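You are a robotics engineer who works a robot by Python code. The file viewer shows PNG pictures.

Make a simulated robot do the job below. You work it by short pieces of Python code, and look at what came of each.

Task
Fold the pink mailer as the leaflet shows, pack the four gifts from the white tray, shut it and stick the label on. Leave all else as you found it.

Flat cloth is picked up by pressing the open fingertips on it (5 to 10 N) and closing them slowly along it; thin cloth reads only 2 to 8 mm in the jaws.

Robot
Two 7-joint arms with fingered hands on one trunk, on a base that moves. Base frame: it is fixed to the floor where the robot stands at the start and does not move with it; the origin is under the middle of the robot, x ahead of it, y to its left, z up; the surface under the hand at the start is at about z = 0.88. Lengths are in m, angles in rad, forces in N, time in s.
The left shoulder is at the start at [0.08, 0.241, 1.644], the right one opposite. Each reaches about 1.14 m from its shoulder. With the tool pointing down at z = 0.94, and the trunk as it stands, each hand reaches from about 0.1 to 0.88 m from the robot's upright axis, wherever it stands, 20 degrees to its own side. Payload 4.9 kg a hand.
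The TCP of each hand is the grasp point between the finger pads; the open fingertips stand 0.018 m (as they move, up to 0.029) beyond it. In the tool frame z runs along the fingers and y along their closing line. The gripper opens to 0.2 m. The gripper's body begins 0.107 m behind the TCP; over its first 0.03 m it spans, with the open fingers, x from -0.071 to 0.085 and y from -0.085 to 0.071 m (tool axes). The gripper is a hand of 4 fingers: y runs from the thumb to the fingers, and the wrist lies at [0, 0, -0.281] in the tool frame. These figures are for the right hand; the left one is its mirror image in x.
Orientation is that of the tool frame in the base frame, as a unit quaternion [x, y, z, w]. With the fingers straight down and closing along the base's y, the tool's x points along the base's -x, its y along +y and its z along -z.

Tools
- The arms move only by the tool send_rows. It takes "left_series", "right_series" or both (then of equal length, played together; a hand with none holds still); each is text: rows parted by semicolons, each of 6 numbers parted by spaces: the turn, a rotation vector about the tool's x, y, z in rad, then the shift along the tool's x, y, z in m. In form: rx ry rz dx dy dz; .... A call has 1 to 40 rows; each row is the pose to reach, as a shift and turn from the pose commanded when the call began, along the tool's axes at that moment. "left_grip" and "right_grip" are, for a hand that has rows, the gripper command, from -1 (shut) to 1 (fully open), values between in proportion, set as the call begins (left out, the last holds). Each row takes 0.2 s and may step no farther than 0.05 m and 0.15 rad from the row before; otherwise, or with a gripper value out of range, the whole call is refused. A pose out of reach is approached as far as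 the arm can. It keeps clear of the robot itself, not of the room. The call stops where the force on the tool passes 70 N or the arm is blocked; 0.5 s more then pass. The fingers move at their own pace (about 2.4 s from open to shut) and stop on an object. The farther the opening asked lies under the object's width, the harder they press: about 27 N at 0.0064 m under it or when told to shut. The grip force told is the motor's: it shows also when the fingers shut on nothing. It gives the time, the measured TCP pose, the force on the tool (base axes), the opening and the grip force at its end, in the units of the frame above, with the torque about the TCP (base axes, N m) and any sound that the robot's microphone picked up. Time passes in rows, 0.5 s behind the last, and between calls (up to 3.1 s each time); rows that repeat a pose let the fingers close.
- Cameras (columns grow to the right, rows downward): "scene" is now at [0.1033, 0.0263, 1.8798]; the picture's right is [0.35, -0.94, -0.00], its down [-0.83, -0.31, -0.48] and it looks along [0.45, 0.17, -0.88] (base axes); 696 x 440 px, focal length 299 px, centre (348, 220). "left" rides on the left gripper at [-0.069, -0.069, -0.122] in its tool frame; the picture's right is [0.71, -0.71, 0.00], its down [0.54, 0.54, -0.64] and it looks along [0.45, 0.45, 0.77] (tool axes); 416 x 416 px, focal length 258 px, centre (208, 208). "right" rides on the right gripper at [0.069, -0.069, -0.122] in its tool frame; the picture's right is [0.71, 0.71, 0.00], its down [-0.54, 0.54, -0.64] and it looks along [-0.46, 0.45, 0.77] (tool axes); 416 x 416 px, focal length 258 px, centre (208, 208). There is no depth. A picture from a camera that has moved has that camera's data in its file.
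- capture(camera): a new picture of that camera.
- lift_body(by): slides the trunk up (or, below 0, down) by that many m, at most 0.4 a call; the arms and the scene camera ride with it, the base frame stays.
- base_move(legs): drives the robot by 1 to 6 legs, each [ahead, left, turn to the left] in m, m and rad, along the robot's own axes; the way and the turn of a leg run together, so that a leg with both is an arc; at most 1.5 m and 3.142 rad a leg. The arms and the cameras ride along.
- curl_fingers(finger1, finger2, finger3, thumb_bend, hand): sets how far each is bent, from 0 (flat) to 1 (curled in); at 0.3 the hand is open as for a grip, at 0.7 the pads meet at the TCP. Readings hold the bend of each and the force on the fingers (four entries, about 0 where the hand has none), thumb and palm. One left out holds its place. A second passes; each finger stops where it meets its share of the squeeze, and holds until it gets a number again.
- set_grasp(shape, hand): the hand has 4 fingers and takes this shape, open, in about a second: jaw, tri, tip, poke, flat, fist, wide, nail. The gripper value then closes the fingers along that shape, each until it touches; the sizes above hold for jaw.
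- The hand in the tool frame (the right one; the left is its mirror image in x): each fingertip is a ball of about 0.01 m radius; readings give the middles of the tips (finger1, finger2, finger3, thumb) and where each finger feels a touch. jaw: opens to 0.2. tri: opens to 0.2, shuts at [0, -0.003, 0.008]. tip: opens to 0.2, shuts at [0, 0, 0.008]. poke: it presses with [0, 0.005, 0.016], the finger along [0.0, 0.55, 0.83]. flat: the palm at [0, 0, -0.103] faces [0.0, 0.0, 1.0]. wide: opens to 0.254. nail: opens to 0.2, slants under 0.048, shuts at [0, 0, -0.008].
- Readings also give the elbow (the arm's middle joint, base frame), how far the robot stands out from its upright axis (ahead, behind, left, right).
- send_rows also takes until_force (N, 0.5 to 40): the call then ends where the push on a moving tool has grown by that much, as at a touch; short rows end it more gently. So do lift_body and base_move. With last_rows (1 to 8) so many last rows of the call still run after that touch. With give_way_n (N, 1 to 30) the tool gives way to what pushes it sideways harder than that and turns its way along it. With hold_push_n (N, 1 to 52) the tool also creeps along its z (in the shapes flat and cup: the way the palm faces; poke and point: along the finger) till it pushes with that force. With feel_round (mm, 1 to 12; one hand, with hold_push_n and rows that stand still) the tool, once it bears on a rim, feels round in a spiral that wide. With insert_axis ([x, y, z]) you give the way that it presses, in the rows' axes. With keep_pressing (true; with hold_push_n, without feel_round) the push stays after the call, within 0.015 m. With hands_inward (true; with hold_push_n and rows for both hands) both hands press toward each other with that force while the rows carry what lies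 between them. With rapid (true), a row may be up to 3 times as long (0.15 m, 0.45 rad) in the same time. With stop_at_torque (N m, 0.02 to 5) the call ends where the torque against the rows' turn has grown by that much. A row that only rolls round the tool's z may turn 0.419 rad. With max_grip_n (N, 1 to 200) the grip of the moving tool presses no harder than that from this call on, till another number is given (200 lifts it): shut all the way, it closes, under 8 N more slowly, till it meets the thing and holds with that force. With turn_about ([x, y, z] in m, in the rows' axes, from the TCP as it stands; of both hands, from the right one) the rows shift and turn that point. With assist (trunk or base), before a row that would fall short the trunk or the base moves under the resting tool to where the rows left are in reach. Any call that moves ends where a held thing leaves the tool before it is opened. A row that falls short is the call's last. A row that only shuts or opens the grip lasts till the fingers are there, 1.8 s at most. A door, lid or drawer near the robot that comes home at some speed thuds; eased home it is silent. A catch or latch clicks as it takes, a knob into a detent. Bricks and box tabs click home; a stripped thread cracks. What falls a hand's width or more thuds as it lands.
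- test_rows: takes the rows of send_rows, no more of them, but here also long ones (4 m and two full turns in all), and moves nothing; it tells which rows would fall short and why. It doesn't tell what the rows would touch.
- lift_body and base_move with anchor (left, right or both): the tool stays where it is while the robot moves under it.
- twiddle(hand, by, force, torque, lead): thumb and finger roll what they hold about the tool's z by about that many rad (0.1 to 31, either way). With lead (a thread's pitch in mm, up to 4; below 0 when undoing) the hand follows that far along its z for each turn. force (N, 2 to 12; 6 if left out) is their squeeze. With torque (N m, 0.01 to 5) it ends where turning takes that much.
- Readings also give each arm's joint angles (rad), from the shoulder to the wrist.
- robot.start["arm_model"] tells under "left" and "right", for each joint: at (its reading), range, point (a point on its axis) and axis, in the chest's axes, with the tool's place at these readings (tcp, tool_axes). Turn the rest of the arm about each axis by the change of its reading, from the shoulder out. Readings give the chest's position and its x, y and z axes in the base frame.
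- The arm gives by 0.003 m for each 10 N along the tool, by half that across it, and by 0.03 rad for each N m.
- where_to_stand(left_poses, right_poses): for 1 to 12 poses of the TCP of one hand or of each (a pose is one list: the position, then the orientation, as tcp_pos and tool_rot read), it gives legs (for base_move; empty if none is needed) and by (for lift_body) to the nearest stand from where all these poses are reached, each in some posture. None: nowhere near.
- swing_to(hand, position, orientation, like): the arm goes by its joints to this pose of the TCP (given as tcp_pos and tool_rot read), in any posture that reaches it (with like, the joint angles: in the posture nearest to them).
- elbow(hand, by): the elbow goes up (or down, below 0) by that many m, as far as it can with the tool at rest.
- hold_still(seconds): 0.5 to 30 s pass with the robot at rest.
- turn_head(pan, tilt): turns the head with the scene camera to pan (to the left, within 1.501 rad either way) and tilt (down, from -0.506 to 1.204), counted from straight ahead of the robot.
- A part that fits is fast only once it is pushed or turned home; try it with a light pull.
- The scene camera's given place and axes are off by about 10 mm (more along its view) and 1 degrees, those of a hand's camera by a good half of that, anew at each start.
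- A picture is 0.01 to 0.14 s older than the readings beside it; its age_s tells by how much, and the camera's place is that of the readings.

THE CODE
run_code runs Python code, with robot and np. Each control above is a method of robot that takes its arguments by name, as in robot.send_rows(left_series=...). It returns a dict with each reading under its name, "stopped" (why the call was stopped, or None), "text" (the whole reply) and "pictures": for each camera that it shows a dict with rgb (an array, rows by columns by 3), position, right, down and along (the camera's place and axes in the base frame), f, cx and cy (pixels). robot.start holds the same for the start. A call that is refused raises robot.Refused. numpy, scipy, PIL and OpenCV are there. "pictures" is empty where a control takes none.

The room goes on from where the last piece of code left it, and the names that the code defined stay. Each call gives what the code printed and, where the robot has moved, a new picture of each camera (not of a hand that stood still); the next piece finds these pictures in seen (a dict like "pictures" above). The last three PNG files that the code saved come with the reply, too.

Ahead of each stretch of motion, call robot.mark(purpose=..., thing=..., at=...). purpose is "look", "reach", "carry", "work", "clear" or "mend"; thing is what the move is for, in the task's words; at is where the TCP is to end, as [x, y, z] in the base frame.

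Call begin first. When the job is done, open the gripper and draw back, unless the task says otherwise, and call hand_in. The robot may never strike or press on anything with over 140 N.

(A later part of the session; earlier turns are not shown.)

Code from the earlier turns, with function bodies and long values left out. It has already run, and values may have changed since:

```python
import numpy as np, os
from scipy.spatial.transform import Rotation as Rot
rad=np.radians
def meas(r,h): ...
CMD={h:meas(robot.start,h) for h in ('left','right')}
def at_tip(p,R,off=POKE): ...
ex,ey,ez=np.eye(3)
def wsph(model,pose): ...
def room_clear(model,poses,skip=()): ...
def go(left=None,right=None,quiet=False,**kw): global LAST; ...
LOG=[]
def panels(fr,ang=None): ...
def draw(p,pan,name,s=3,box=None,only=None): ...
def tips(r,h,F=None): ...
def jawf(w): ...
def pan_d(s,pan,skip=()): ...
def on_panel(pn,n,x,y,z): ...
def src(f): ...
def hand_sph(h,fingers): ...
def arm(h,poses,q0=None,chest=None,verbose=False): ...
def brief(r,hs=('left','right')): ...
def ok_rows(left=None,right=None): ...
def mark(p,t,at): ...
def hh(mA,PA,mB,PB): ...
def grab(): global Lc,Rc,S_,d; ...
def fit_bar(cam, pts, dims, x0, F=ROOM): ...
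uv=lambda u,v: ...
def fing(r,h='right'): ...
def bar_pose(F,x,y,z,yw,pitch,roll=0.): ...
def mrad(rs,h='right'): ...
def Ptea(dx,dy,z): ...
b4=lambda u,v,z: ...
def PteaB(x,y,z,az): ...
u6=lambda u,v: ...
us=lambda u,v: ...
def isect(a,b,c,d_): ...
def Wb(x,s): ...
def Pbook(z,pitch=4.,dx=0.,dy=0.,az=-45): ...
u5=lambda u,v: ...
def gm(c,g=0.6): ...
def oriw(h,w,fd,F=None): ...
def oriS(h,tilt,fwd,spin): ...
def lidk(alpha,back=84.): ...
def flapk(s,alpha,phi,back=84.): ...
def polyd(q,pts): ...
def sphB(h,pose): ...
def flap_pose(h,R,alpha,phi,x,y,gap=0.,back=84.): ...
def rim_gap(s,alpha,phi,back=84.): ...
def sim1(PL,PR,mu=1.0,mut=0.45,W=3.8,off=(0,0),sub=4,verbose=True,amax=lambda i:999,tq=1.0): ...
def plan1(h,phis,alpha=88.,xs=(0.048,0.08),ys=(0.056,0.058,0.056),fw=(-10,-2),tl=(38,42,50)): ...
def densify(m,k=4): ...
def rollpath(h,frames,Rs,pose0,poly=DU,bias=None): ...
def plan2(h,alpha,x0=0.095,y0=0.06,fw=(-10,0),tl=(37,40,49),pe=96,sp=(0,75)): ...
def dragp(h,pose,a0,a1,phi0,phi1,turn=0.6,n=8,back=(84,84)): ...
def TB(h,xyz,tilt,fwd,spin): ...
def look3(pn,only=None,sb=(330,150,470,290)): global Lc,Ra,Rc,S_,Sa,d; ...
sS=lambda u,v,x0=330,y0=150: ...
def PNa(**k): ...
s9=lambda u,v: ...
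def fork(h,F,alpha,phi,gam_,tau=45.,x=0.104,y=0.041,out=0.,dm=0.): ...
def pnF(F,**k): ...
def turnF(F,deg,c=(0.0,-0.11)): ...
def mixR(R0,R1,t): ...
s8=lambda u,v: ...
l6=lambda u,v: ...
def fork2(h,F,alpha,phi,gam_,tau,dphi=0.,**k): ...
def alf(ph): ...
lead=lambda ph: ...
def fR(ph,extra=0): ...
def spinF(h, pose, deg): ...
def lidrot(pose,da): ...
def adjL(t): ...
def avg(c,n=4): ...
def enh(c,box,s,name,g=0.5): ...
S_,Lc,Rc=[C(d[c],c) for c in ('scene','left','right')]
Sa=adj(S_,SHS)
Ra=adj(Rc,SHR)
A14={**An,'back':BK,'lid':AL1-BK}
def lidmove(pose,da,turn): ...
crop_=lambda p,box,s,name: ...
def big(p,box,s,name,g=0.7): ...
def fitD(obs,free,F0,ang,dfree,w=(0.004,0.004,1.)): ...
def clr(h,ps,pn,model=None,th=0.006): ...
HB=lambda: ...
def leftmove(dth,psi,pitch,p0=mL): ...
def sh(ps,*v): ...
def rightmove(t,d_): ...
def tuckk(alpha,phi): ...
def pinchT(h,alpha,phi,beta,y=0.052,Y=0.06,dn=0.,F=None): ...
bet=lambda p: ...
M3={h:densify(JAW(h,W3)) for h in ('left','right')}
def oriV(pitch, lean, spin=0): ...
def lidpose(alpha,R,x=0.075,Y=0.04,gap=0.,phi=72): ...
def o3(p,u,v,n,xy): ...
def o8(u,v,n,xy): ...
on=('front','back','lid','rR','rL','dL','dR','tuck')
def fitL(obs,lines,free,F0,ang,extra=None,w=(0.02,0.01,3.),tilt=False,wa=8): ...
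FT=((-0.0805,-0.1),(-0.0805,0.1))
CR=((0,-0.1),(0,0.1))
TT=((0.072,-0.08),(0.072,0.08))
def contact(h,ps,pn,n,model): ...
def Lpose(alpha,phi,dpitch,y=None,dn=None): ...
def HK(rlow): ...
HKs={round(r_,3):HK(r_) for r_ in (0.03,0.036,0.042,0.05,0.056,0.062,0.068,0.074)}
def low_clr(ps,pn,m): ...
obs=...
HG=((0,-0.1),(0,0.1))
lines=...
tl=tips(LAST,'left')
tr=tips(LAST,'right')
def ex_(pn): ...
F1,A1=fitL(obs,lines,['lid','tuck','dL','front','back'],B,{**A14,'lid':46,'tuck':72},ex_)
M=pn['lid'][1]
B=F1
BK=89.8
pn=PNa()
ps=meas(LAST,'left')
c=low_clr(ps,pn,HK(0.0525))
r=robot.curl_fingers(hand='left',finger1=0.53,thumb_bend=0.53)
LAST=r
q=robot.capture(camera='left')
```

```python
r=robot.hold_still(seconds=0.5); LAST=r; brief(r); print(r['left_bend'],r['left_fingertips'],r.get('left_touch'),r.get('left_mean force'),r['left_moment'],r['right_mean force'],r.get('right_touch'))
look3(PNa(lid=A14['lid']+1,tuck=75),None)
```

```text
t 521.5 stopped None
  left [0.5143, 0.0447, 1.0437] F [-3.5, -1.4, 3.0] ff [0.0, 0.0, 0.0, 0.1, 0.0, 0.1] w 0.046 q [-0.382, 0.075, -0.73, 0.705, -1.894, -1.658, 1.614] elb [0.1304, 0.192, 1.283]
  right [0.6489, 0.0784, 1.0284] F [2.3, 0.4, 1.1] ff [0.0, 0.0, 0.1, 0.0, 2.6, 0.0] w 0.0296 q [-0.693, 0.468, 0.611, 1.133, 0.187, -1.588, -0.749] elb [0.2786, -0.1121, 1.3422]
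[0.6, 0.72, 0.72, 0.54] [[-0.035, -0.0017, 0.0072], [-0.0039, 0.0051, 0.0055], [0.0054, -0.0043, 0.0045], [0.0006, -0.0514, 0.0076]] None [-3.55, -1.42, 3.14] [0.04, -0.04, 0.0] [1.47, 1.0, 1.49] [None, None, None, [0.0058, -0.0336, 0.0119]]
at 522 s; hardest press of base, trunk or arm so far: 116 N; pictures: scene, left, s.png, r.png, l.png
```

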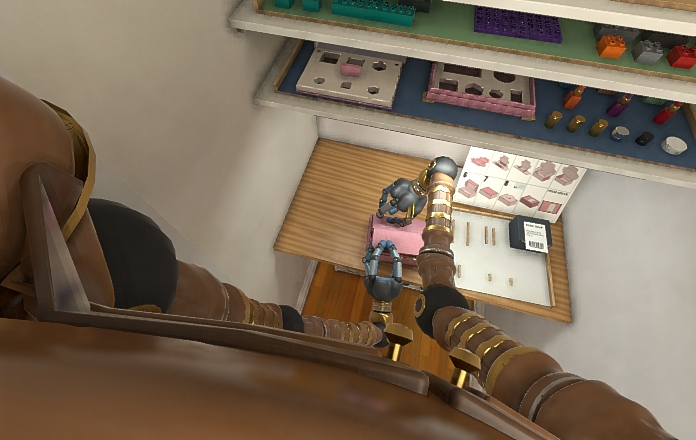

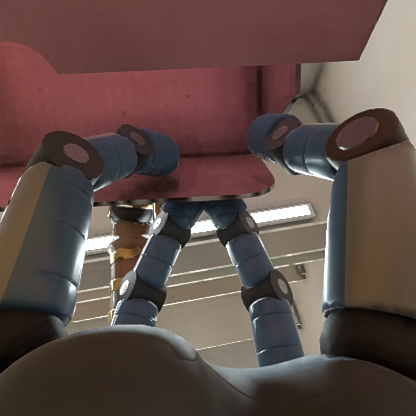

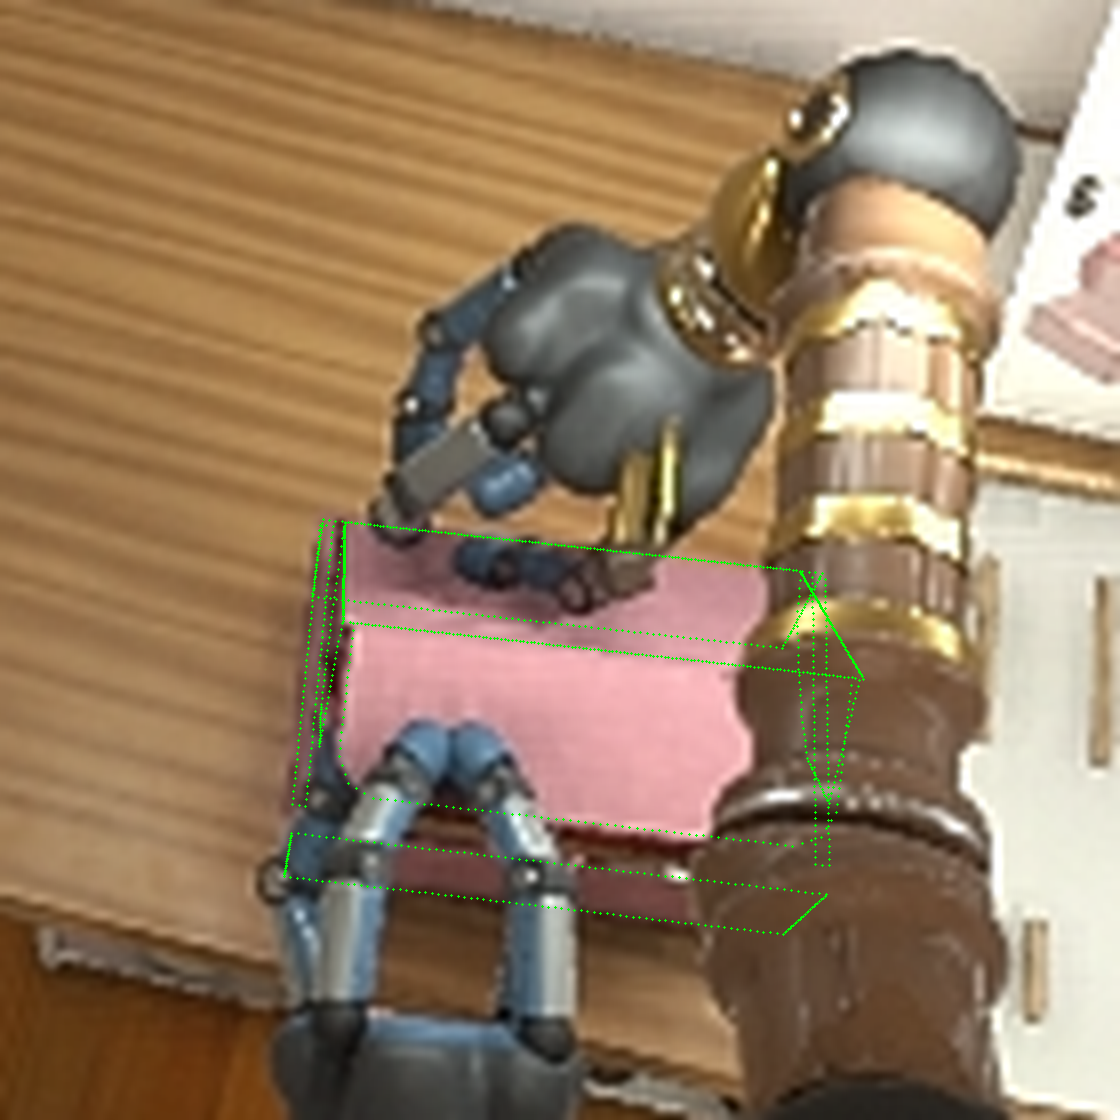

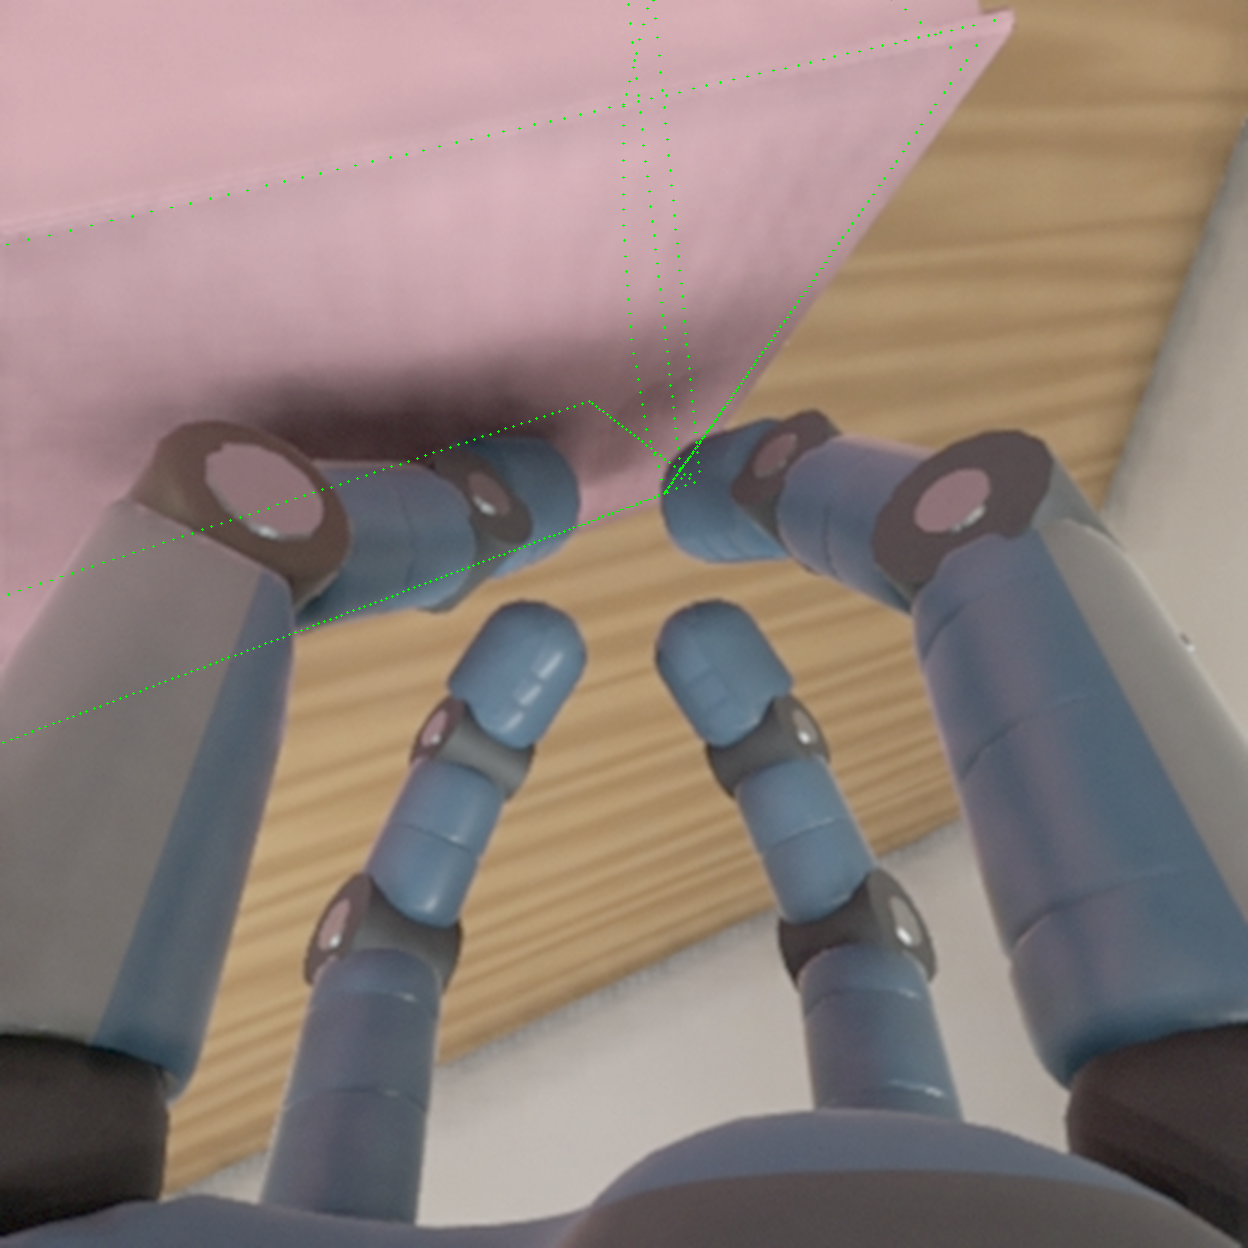

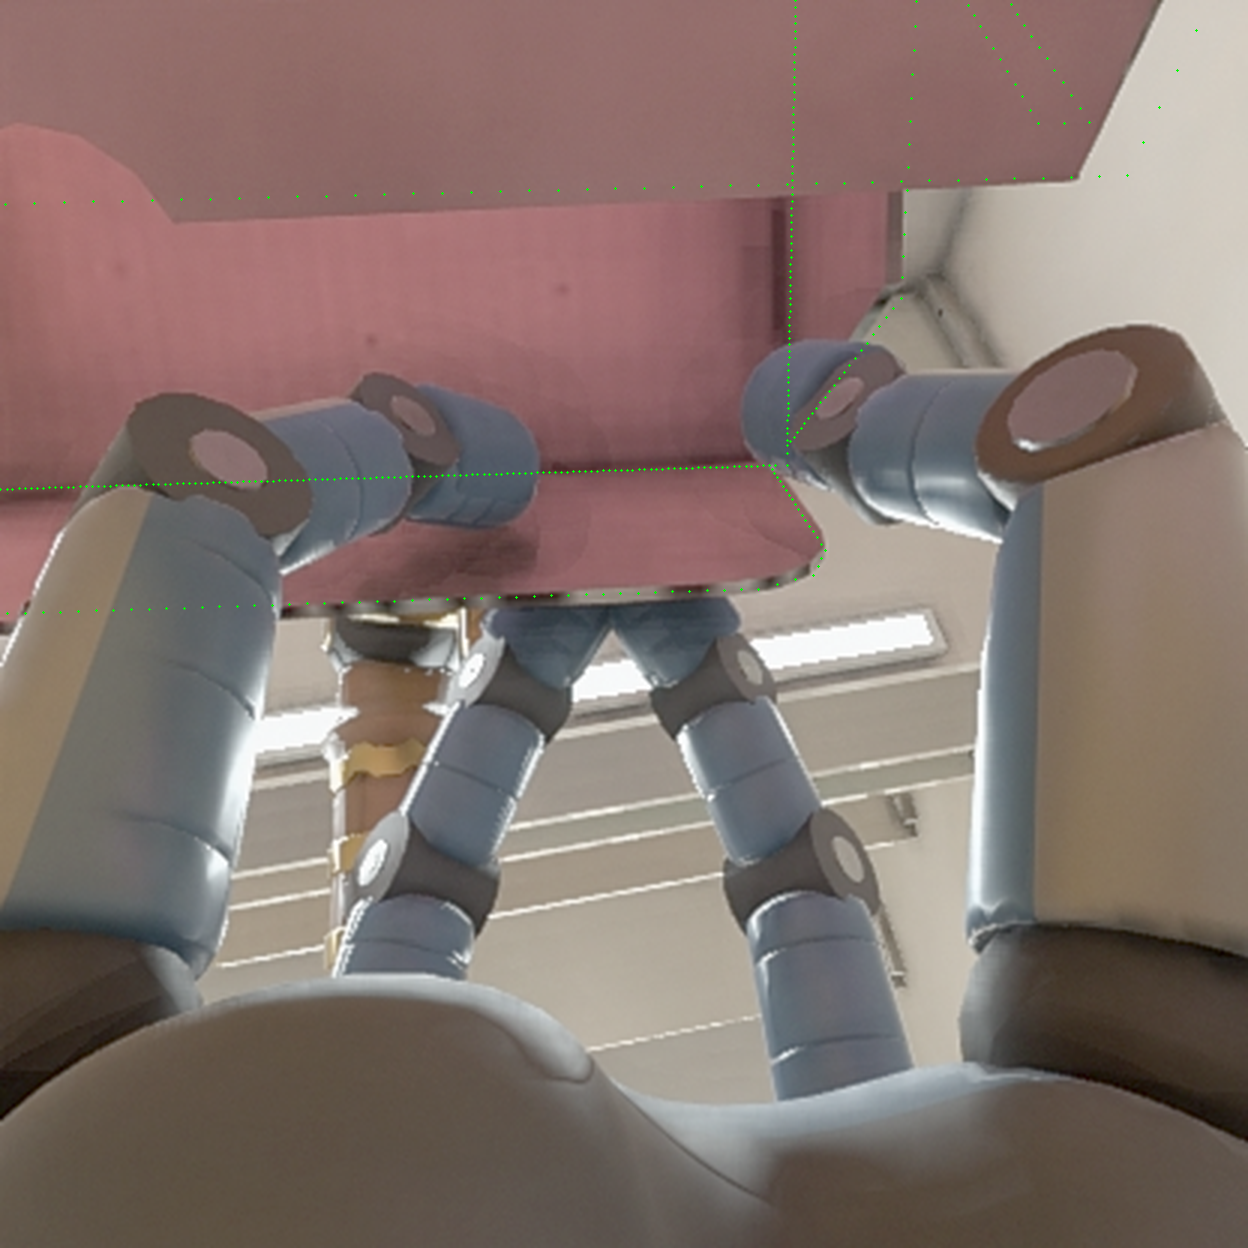

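```python
A14.update(lid=A14['lid']+1.0,tuck=75.5); AL=BK+A14['lid']; pn=PNa()
ft=np.array(LAST['left_fingertips']); U=ft[1:3].mean(0); mL=meas(LAST,'left'); cL0=CMD['left']
def onT(X,alpha,phi):
    Cc,t_,ni=tuckk(alpha,phi); q=B.b(X)-Cc; return np.array([q@t_,B.b(X)[1],q@ni])
print('U measured',onT(mL[0]+mL[1]@U,AL,75.5).round(4),'cmd',onT(cL0[0]+cL0[1]@U,AL,75.5).round(4))
yU,YU,nU=onT(cL0[0]+cL0[1]@U,AL,75.5); RU=cL0[1]; AL0,PH0=AL,75.5
def hook(alpha,phi,dp,extra=0.):
    y=yU-0.0095*rad(dp+(phi-PH0)+(alpha-AL0)); Cc,t_,ni=tuckk(alpha,phi)
    return at_tip(B.w(*(Cc+t_*y+ey*YU+ni*(nU+extra))),Rot.from_rotvec(B.R[:,1]*rad(dp)).as_matrix()@RU,U),y
def HK2(r1,rt): return densify(hand_sph('left',[jawf(2*(r1-0.01)),jawf(0.0),jawf(0.0),jawf(2*(rt-0.01))]))
def parts(ps,pn,m,pre,names=('tuck','dL','front','rL','sL')):
    s=wsph(m,ps); k=np.array([n_[:2]==pre for n_ in m[1]]); return min((round(float(pan_d(s[k],{n:pn[n]}).min()),4),n) for n in names)
for r1,rt in ((0.0525,0.0525),(0.07,0.062)):
    m=HK2(r1,rt); print(r1,rt)
    for al_,ph_,dp in ((AL,75.5,0),(AL,80,8),(AL,86,16),(AL,92,24),(AL,98,32),(AL,104,40),(AL+8,104,44),(AL+16,104,48),(AL+22,104,50),(AL+26,103,50)):
        ps,y=hook(al_,ph_,dp); pn=PNa(lid=al_-BK,tuck=ph_); tip=B.b(on_panel(pn,'tuck',0.072,0,0))
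        print('  e',round(180-al_),ph_,dp,'y',round(y,3),'tip',tip[[0,2]].round(3),'th',parts(ps,pn,m,'th'),'f1',parts(ps,pn,m,'f1'),'f2',parts(ps,pn,m,'f2',('front',)),room_clear(m,[ps]))
```

```text
U measured [ 0.0515  0.0644 -0.0089] cmd [ 0.0505  0.0612 -0.0089]
0.0525 0.0525
  e 44 75.5 0 y 0.05 tip [-0.092  0.147] th (0.0054, 'dL') f1 (0.0127, 'front') f2 (0.0809, 'front') {'table': (0.035, 'cam', 0)}
  e 44 80 8 y 0.048 tip [-0.089  0.142] th (0.0054, 'dL') f1 (0.0149, 'tuck') f2 (0.0786, 'front') {}
  e 44 86 16 y 0.046 tip [-0.084  0.136] th (0.0049, 'dL') f1 (0.0089, 'tuck') f2 (0.0762, 'front') {}
  e 44 92 24 y 0.044 tip [-0.079  0.131] th (0.0041, 'tuck') f1 (0.003, 'tuck') f2 (0.0746, 'front') {}
  e 44 98 32 y 0.041 tip [-0.073  0.126] th (-0.0008, 'tuck') f1 (-0.0026, 'tuck') f2 (0.0738, 'front') {}
  e 44 104 40 y 0.039 tip [-0.067  0.122] th (-0.0034, 'tuck') f1 (-0.0072, 'tuck') f2 (0.0738, 'front') {}
  e 36 104 44 y 0.037 tip [-0.072  0.102] th (-0.0004, 'tuck') f1 (-0.0043, 'tuck') f2 (0.0542, 'front') {}
  e 28 104 48 y 0.035 tip [-0.073  0.081] th (-0.0055, 'front') f1 (-0.0078, 'front') f2 (0.0346, 'front') {}
  e 22 104 50 y 0.034 tip [-0.072  0.065] th (-0.0026, 'front') f1 (-0.0038, 'front') f2 (0.0201, 'front') {}
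  e 18 103 50 y 0.033 tip [-0.072  0.055] th (0.0005, 'front') f1 (-0.0008, 'front') f2 (0.0107, 'front') {}
0.07 0.062
  e 44 75.5 0 y 0.05 tip [-0.092  0.147] th (-0.0021, 'dL') f1 (0.0061, 'front') f2 (0.0809, 'front') {'table': (0.035, 'cam', 0)}
  e 44 80 8 y 0.048 tip [-0.089  0.142] th (-0.0016, 'dL') f1 (0.0089, 'front') f2 (0.0786, 'front') {}
  e 44 86 16 y 0.046 tip [-0.084  0.136] th (-0.001, 'dL') f1 (0.0102, 'front') f2 (0.0762, 'front') {}
  e 44 92 24 y 0.044 tip [-0.079  0.131] th (0.0008, 'dL') f1 (0.0118, 'front') f2 (0.0746, 'front') {}
  e 44 98 32 y 0.041 tip [-0.073  0.126] th (0.0026, 'dL') f1 (0.0088, 'tuck') f2 (0.0738, 'front') {}
  e 44 104 40 y 0.039 tip [-0.067  0.122] th (0.0041, 'dL') f1 (0.0053, 'tuck') f2 (0.0738, 'front') {}
  e 36 104 44 y 0.037 tip [-0.072  0.102] th (0.0046, 'front') f1 (-0.0025, 'front') f2 (0.0542, 'front') {}
  e 28 104 48 y 0.035 tip [-0.073  0.081] th (-0.0044, 'front') f1 (-0.0027, 'front') f2 (0.0346, 'front') {}
  e 22 104 50 y 0.034 tip [-0.072  0.065] th (0.0017, 'front') f1 (0.0036, 'front') f2 (0.0201, 'front') {}
  e 18 103 50 y 0.033 tip [-0.072  0.055] th (0.0047, 'front') f1 (0.0066, 'front') f2 (0.0107, 'front') {'table': (0.039, 'f1d', 0)}
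at 522 s; hardest press of base, trunk or arm so far: 116 N; pictures: none, as the robot has not moved
```

```python
nl=B.R@lidk(AL)[2]; cR=CMD['right']
k1=[(77,3),(80,7.5),(83,12)]; k2=[(86,16.5),(89.5,21),(93,25),(93,25),(93,25)]
PL1=[hook(AL,p,dp)[0] for p,dp in k1]; PL2=[hook(AL,p,dp)[0] for p,dp in k2]
PR1=[(cR[0]+nl*d_,cR[1]) for d_ in (0.0003,0.0007,0.001)]; PR2=[(cR[0]+nl*d_,cR[1]) for d_ in (0.0013,0.0017,0.002,0.002,0.002)]
a_=arm('left',PL1+PL2); print(a_,hh(HK2(0.053,0.053),PL1+PL2,M3['right'],PR1+PR2)); assert a_['wall']>0.02 and ok_rows(PL1+PL2,PR1+PR2)
mark('work','tuck flap of the pink mailer',PL2[-1][0])
r=go(PL1,PR1,quiet=True); brief(r); print(r['left_fingertips'])
if not r['stopped'] and r['left_fingertips'][0][0]<-0.047 and np.linalg.norm(r['left_force'])>3:
    r=go(PL2,PR2,quiet=True); brief(r); print(r['left_fingertips'],r['left_mean force'],r['right_mean force'])
LOG.append(r); look3(PNa(tuck=90),None)
```

```text
{'margin': (0.44, 6, 0), 'err': np.float64(0.0001), 'wall': np.float64(0.101), 'furn': np.float64(0.185), 'q': array([-0.24, -0.21, -0.55,  1.31, -1.8 , -1.1 ,  1.21])} (0.057, 'f2d', 'thm', 5)
t 522.8 stopped None
  left [0.519, 0.0448, 1.0435] F [-5.1, -1.2, 3.3] ff [0.0, 0.0, 0.1, 0.0, 0.1, 0.0] w 0.0583 q [-0.255, -0.112, -0.62, 1.059, -1.972, -1.335, 1.44] elb [0.0591, 0.2209, 1.2779]
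  right [0.6469, 0.0767, 1.028] F [2.1, -0.3, 1.9] ff [0.0, 0.0, 0.0, 0.0, 2.9, 0.0] w 0.0283 q [-0.691, 0.469, 0.609, 1.131, 0.185, -1.588, -0.749] elb [0.2786, -0.1121, 1.3422]
[[-0.0519, 0.0002, 0.0084], [-0.0054, 0.0048, 0.0039], [0.0055, -0.0063, 0.0044], [-0.0002, -0.0518, 0.0081]]
t 524.4 stopped None
  left [0.525, 0.0454, 1.0395] F [-4.0, -1.1, 2.6] ff [0.0, 0.0, 0.0, 0.0, 2.6, 0.0] w 0.058 q [-0.168, -0.229, -0.585, 1.321, -1.834, -1.079, 1.215] elb [0.0106, 0.2297, 1.2841]
  right [0.6467, 0.0773, 1.0279] F [2.5, 0.4, 1.3] ff [0.1, 0.0, 0.0, 0.0, 3.2, 0.0] w 0.03 q [-0.691, 0.468, 0.609, 1.129, 0.187, -1.585, -0.75] elb [0.2786, -0.1121, 1.3422]
[[-0.0519, 0.0002, 0.0084], [-0.0051, 0.0038, 0.0039], [0.0048, -0.0072, 0.004], [-0.0004, -0.0511, 0.0066]] [-5.12, -0.2, 3.54] [1.67, 0.61, 2.41]
at 525 s; hardest press of base, trunk or arm so far: 116 N; pictures: scene, left, s.png, r.png, l.png
```

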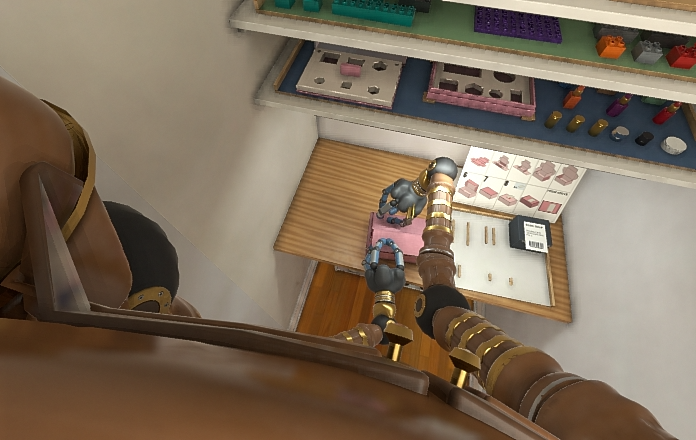

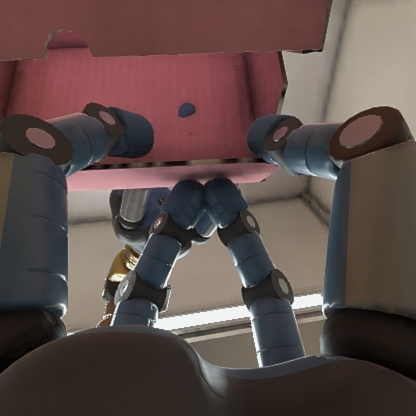

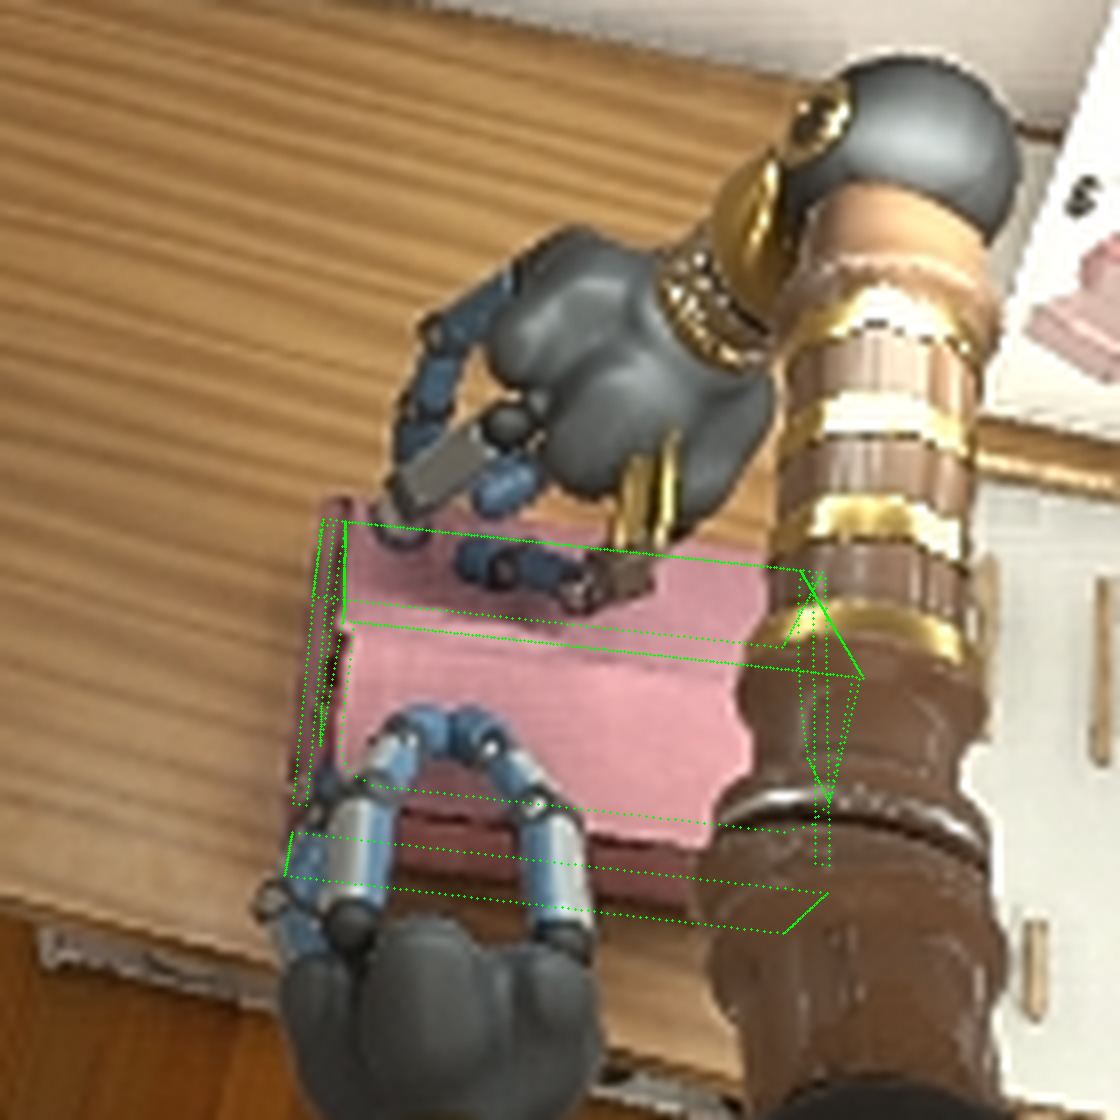

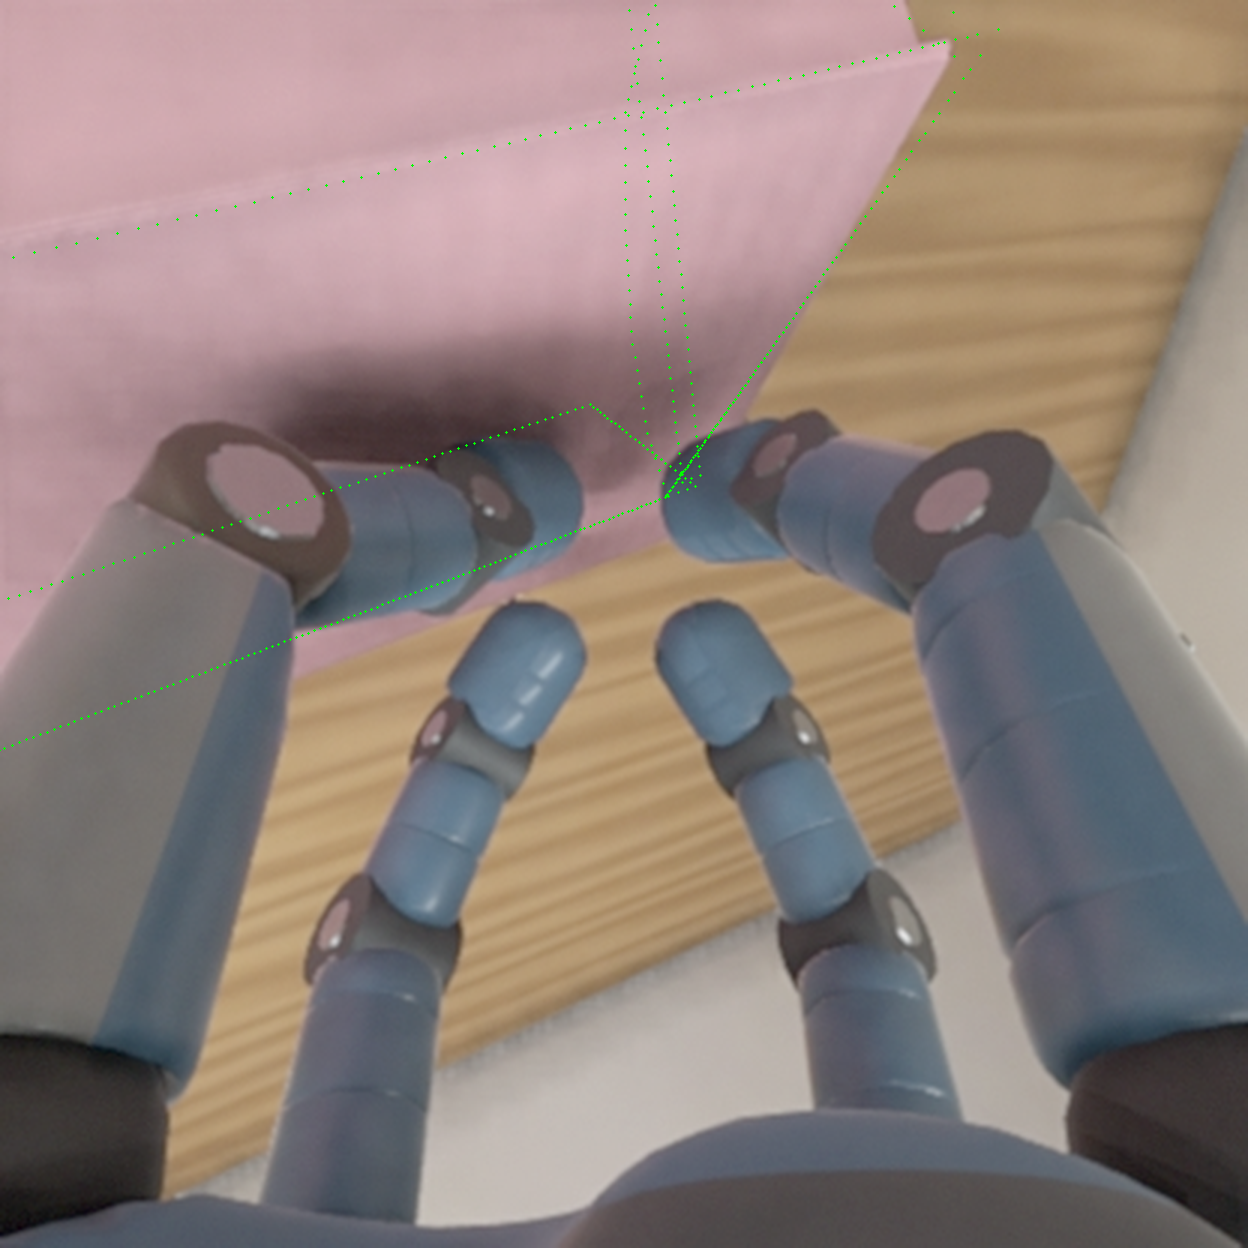

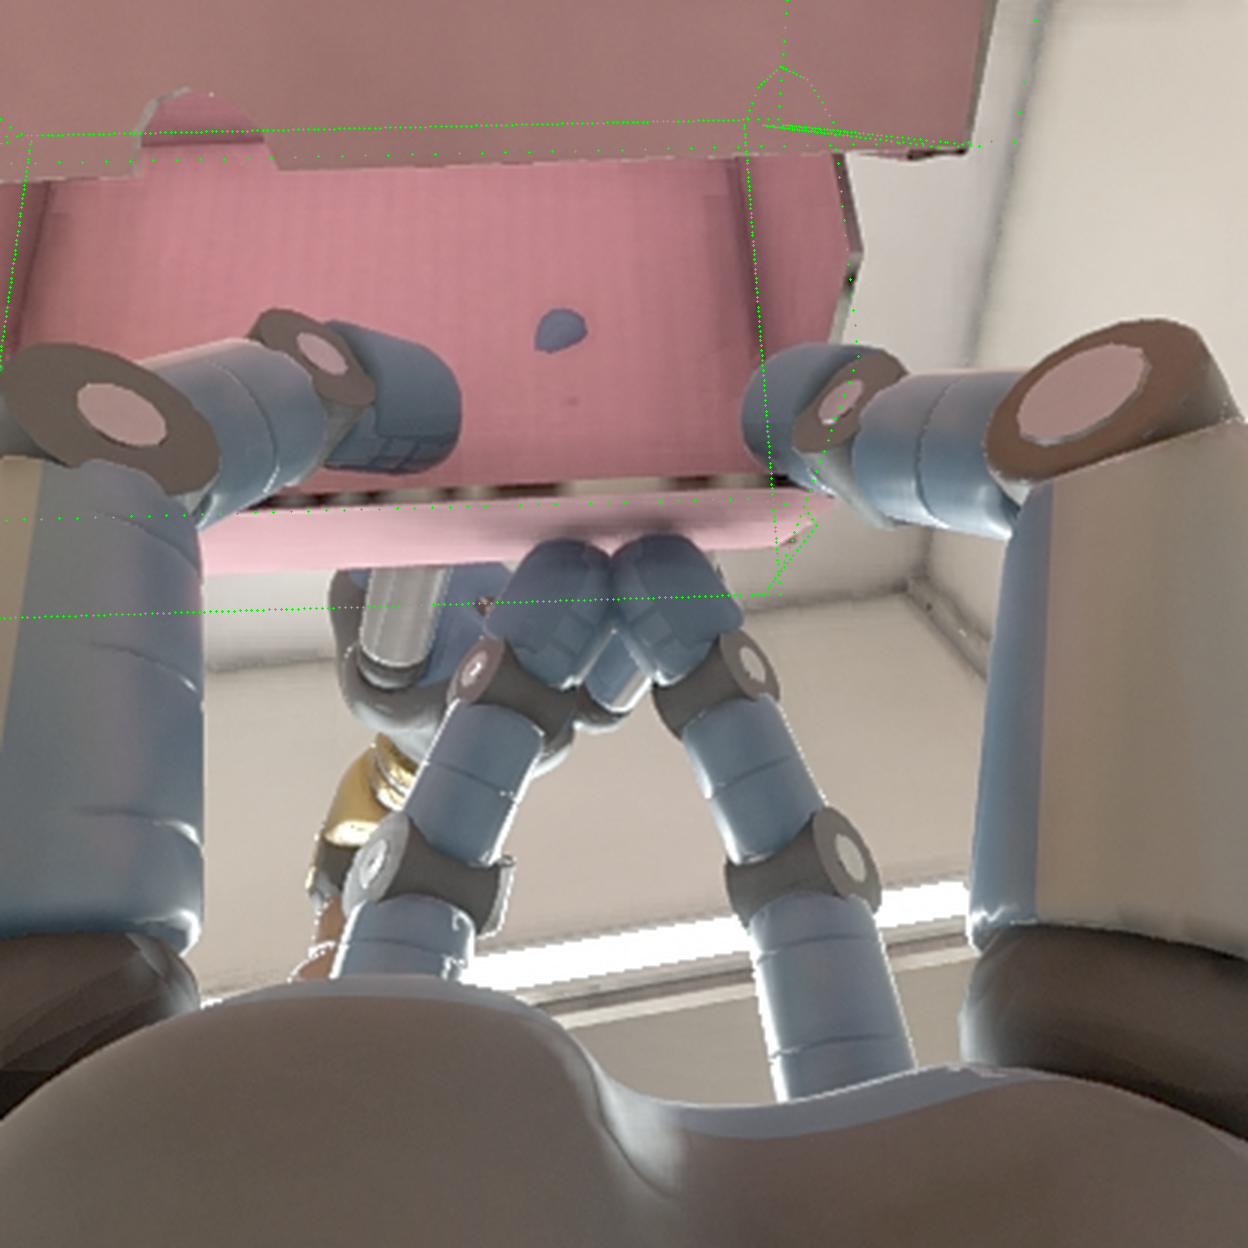

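```python
obs=[o3(Lc,860,255,'dL',(0.120,0.068)),o3(Ra,950,45,'lid',(0.149,0.1075)),o3(Ra,917,42,'tuck',(0,0.103)),o8(325,497,'sL',(0.0755,0.081)),o3(Lc,205,165,'front',(-0.0805,0.0))]
lines=[o3(Lc,60,178,'front',FT),o3(Lc,600,163,'front',FT),o3(Lc,300,500,'tuck',TT),o3(Lc,650,486,'tuck',TT),o3(Lc,300,565,'tuck',CR),o3(Lc,750,544,'tuck',CR),o3(Lc,200,144,'lid',HG),o3(Ra,0,235,'tuck',CR),o3(Ra,500,135,'tuck',CR),o3(Ra,300,674,'lid',HG),o3(Ra,620,557,'lid',HG),o8(720,546,'lid',HG),o8(620,897,'front',HG),o8(650,842,'tuck',TT)]
def mkex():
    tl=tips(LAST,'left'); tr=tips(LAST,'right')
    def ex_(pn):
        M=pn['tuck'][1]; q=(tl[1:3].mean(0)-M[:3,3])@M[:3,:3]; M=pn['lid'][1]; q2=(tr[3]-M[:3,3])@M[:3,:3]
        return [(q[2]+0.0095)/0.0015,(q2[2]+0.0104)/0.002]
    return ex_
def show_fit(F,A):
    pn=panels(F,A); draw(Sa,pn,'s.png',s=8,box=(330,150,470,290),only=on); draw(gm(Ra),pn,'r.png',s=3,only=on); draw(gm(Lc),pn,'l.png',s=3,only=on)
    M=pn['tuck'][1]; print('left tips on tuck\n',((tips(LAST,'left')-M[:3,3])@M[:3,:3]).round(4)); M=pn['lid'][1]; print('right tips on lid\n',((tips(LAST,'right')-M[:3,3])@M[:3,:3]).round(4)); return pn
F1,A1=fitL(obs,lines,['lid','tuck','dL','front','back'],B,{**A14,'lid':52,'tuck':78},mkex())
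pn=show_fit(F1,A1); ps=meas(LAST,'left')
for rt in (0.052,0.058,0.064,0.07,0.076): m=HK2(rt,rt); print(rt,parts(ps,pn,m,'th',('dL',)),parts(ps,pn,m,'th',('tuck',)),parts(ps,pn,m,'th',('front','rL','sL')),parts(ps,pn,m,'f1'))
```

```text
shift [ 0.0093  0.004  -1.283   0.     -0.    ] {'lid': 53.5, 'tuck': 74.5, 'dL': 91.5, 'front': 85.5, 'back': 88.8} 
res [ 0.1 -0.  -0.5 -0.2 -0.1  0.5 -0.9 -0.2  0.  -0.7 -1.  -0.9  0.3  0.3  0.3  0.6 -1.7 -0.2 -0.2 -0.3 -0.5  0.1 -0.2  0.  -1.9  0.6]
left tips on tuck
 [[ 0.0593  0.0202  0.0182]
 [ 0.0393  0.0501 -0.0123]
 [ 0.0403  0.0648 -0.0123]
 [ 0.0629  0.0926  0.0137]]
right tips on lid
 [[ 0.0817  0.0813 -0.0226]
 [ 0.0533  0.0786 -0.0423]
 [ 0.0474  0.0454 -0.0272]
 [ 0.0755  0.0509 -0.0092]]
0.052 (0.0189, 'dL') (-0.0005, 'tuck') (0.0282, 'front') (-0.0002, 'tuck')
0.058 (0.0168, 'dL') (0.0034, 'tuck') (0.0246, 'front') (0.0031, 'tuck')
0.064 (0.0152, 'dL') (0.0078, 'tuck') (0.0209, 'front') (0.0064, 'tuck')
0.07 (0.0143, 'dL') (0.0125, 'tuck') (0.0169, 'front') (0.0097, 'tuck')
0.076 (0.0142, 'dL') (0.0175, 'tuck') (0.0128, 'front') (0.0109, 'front')
at 525 s; hardest press of base, trunk or arm so far: 116 N; pictures: s.png, r.png, l.png
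```

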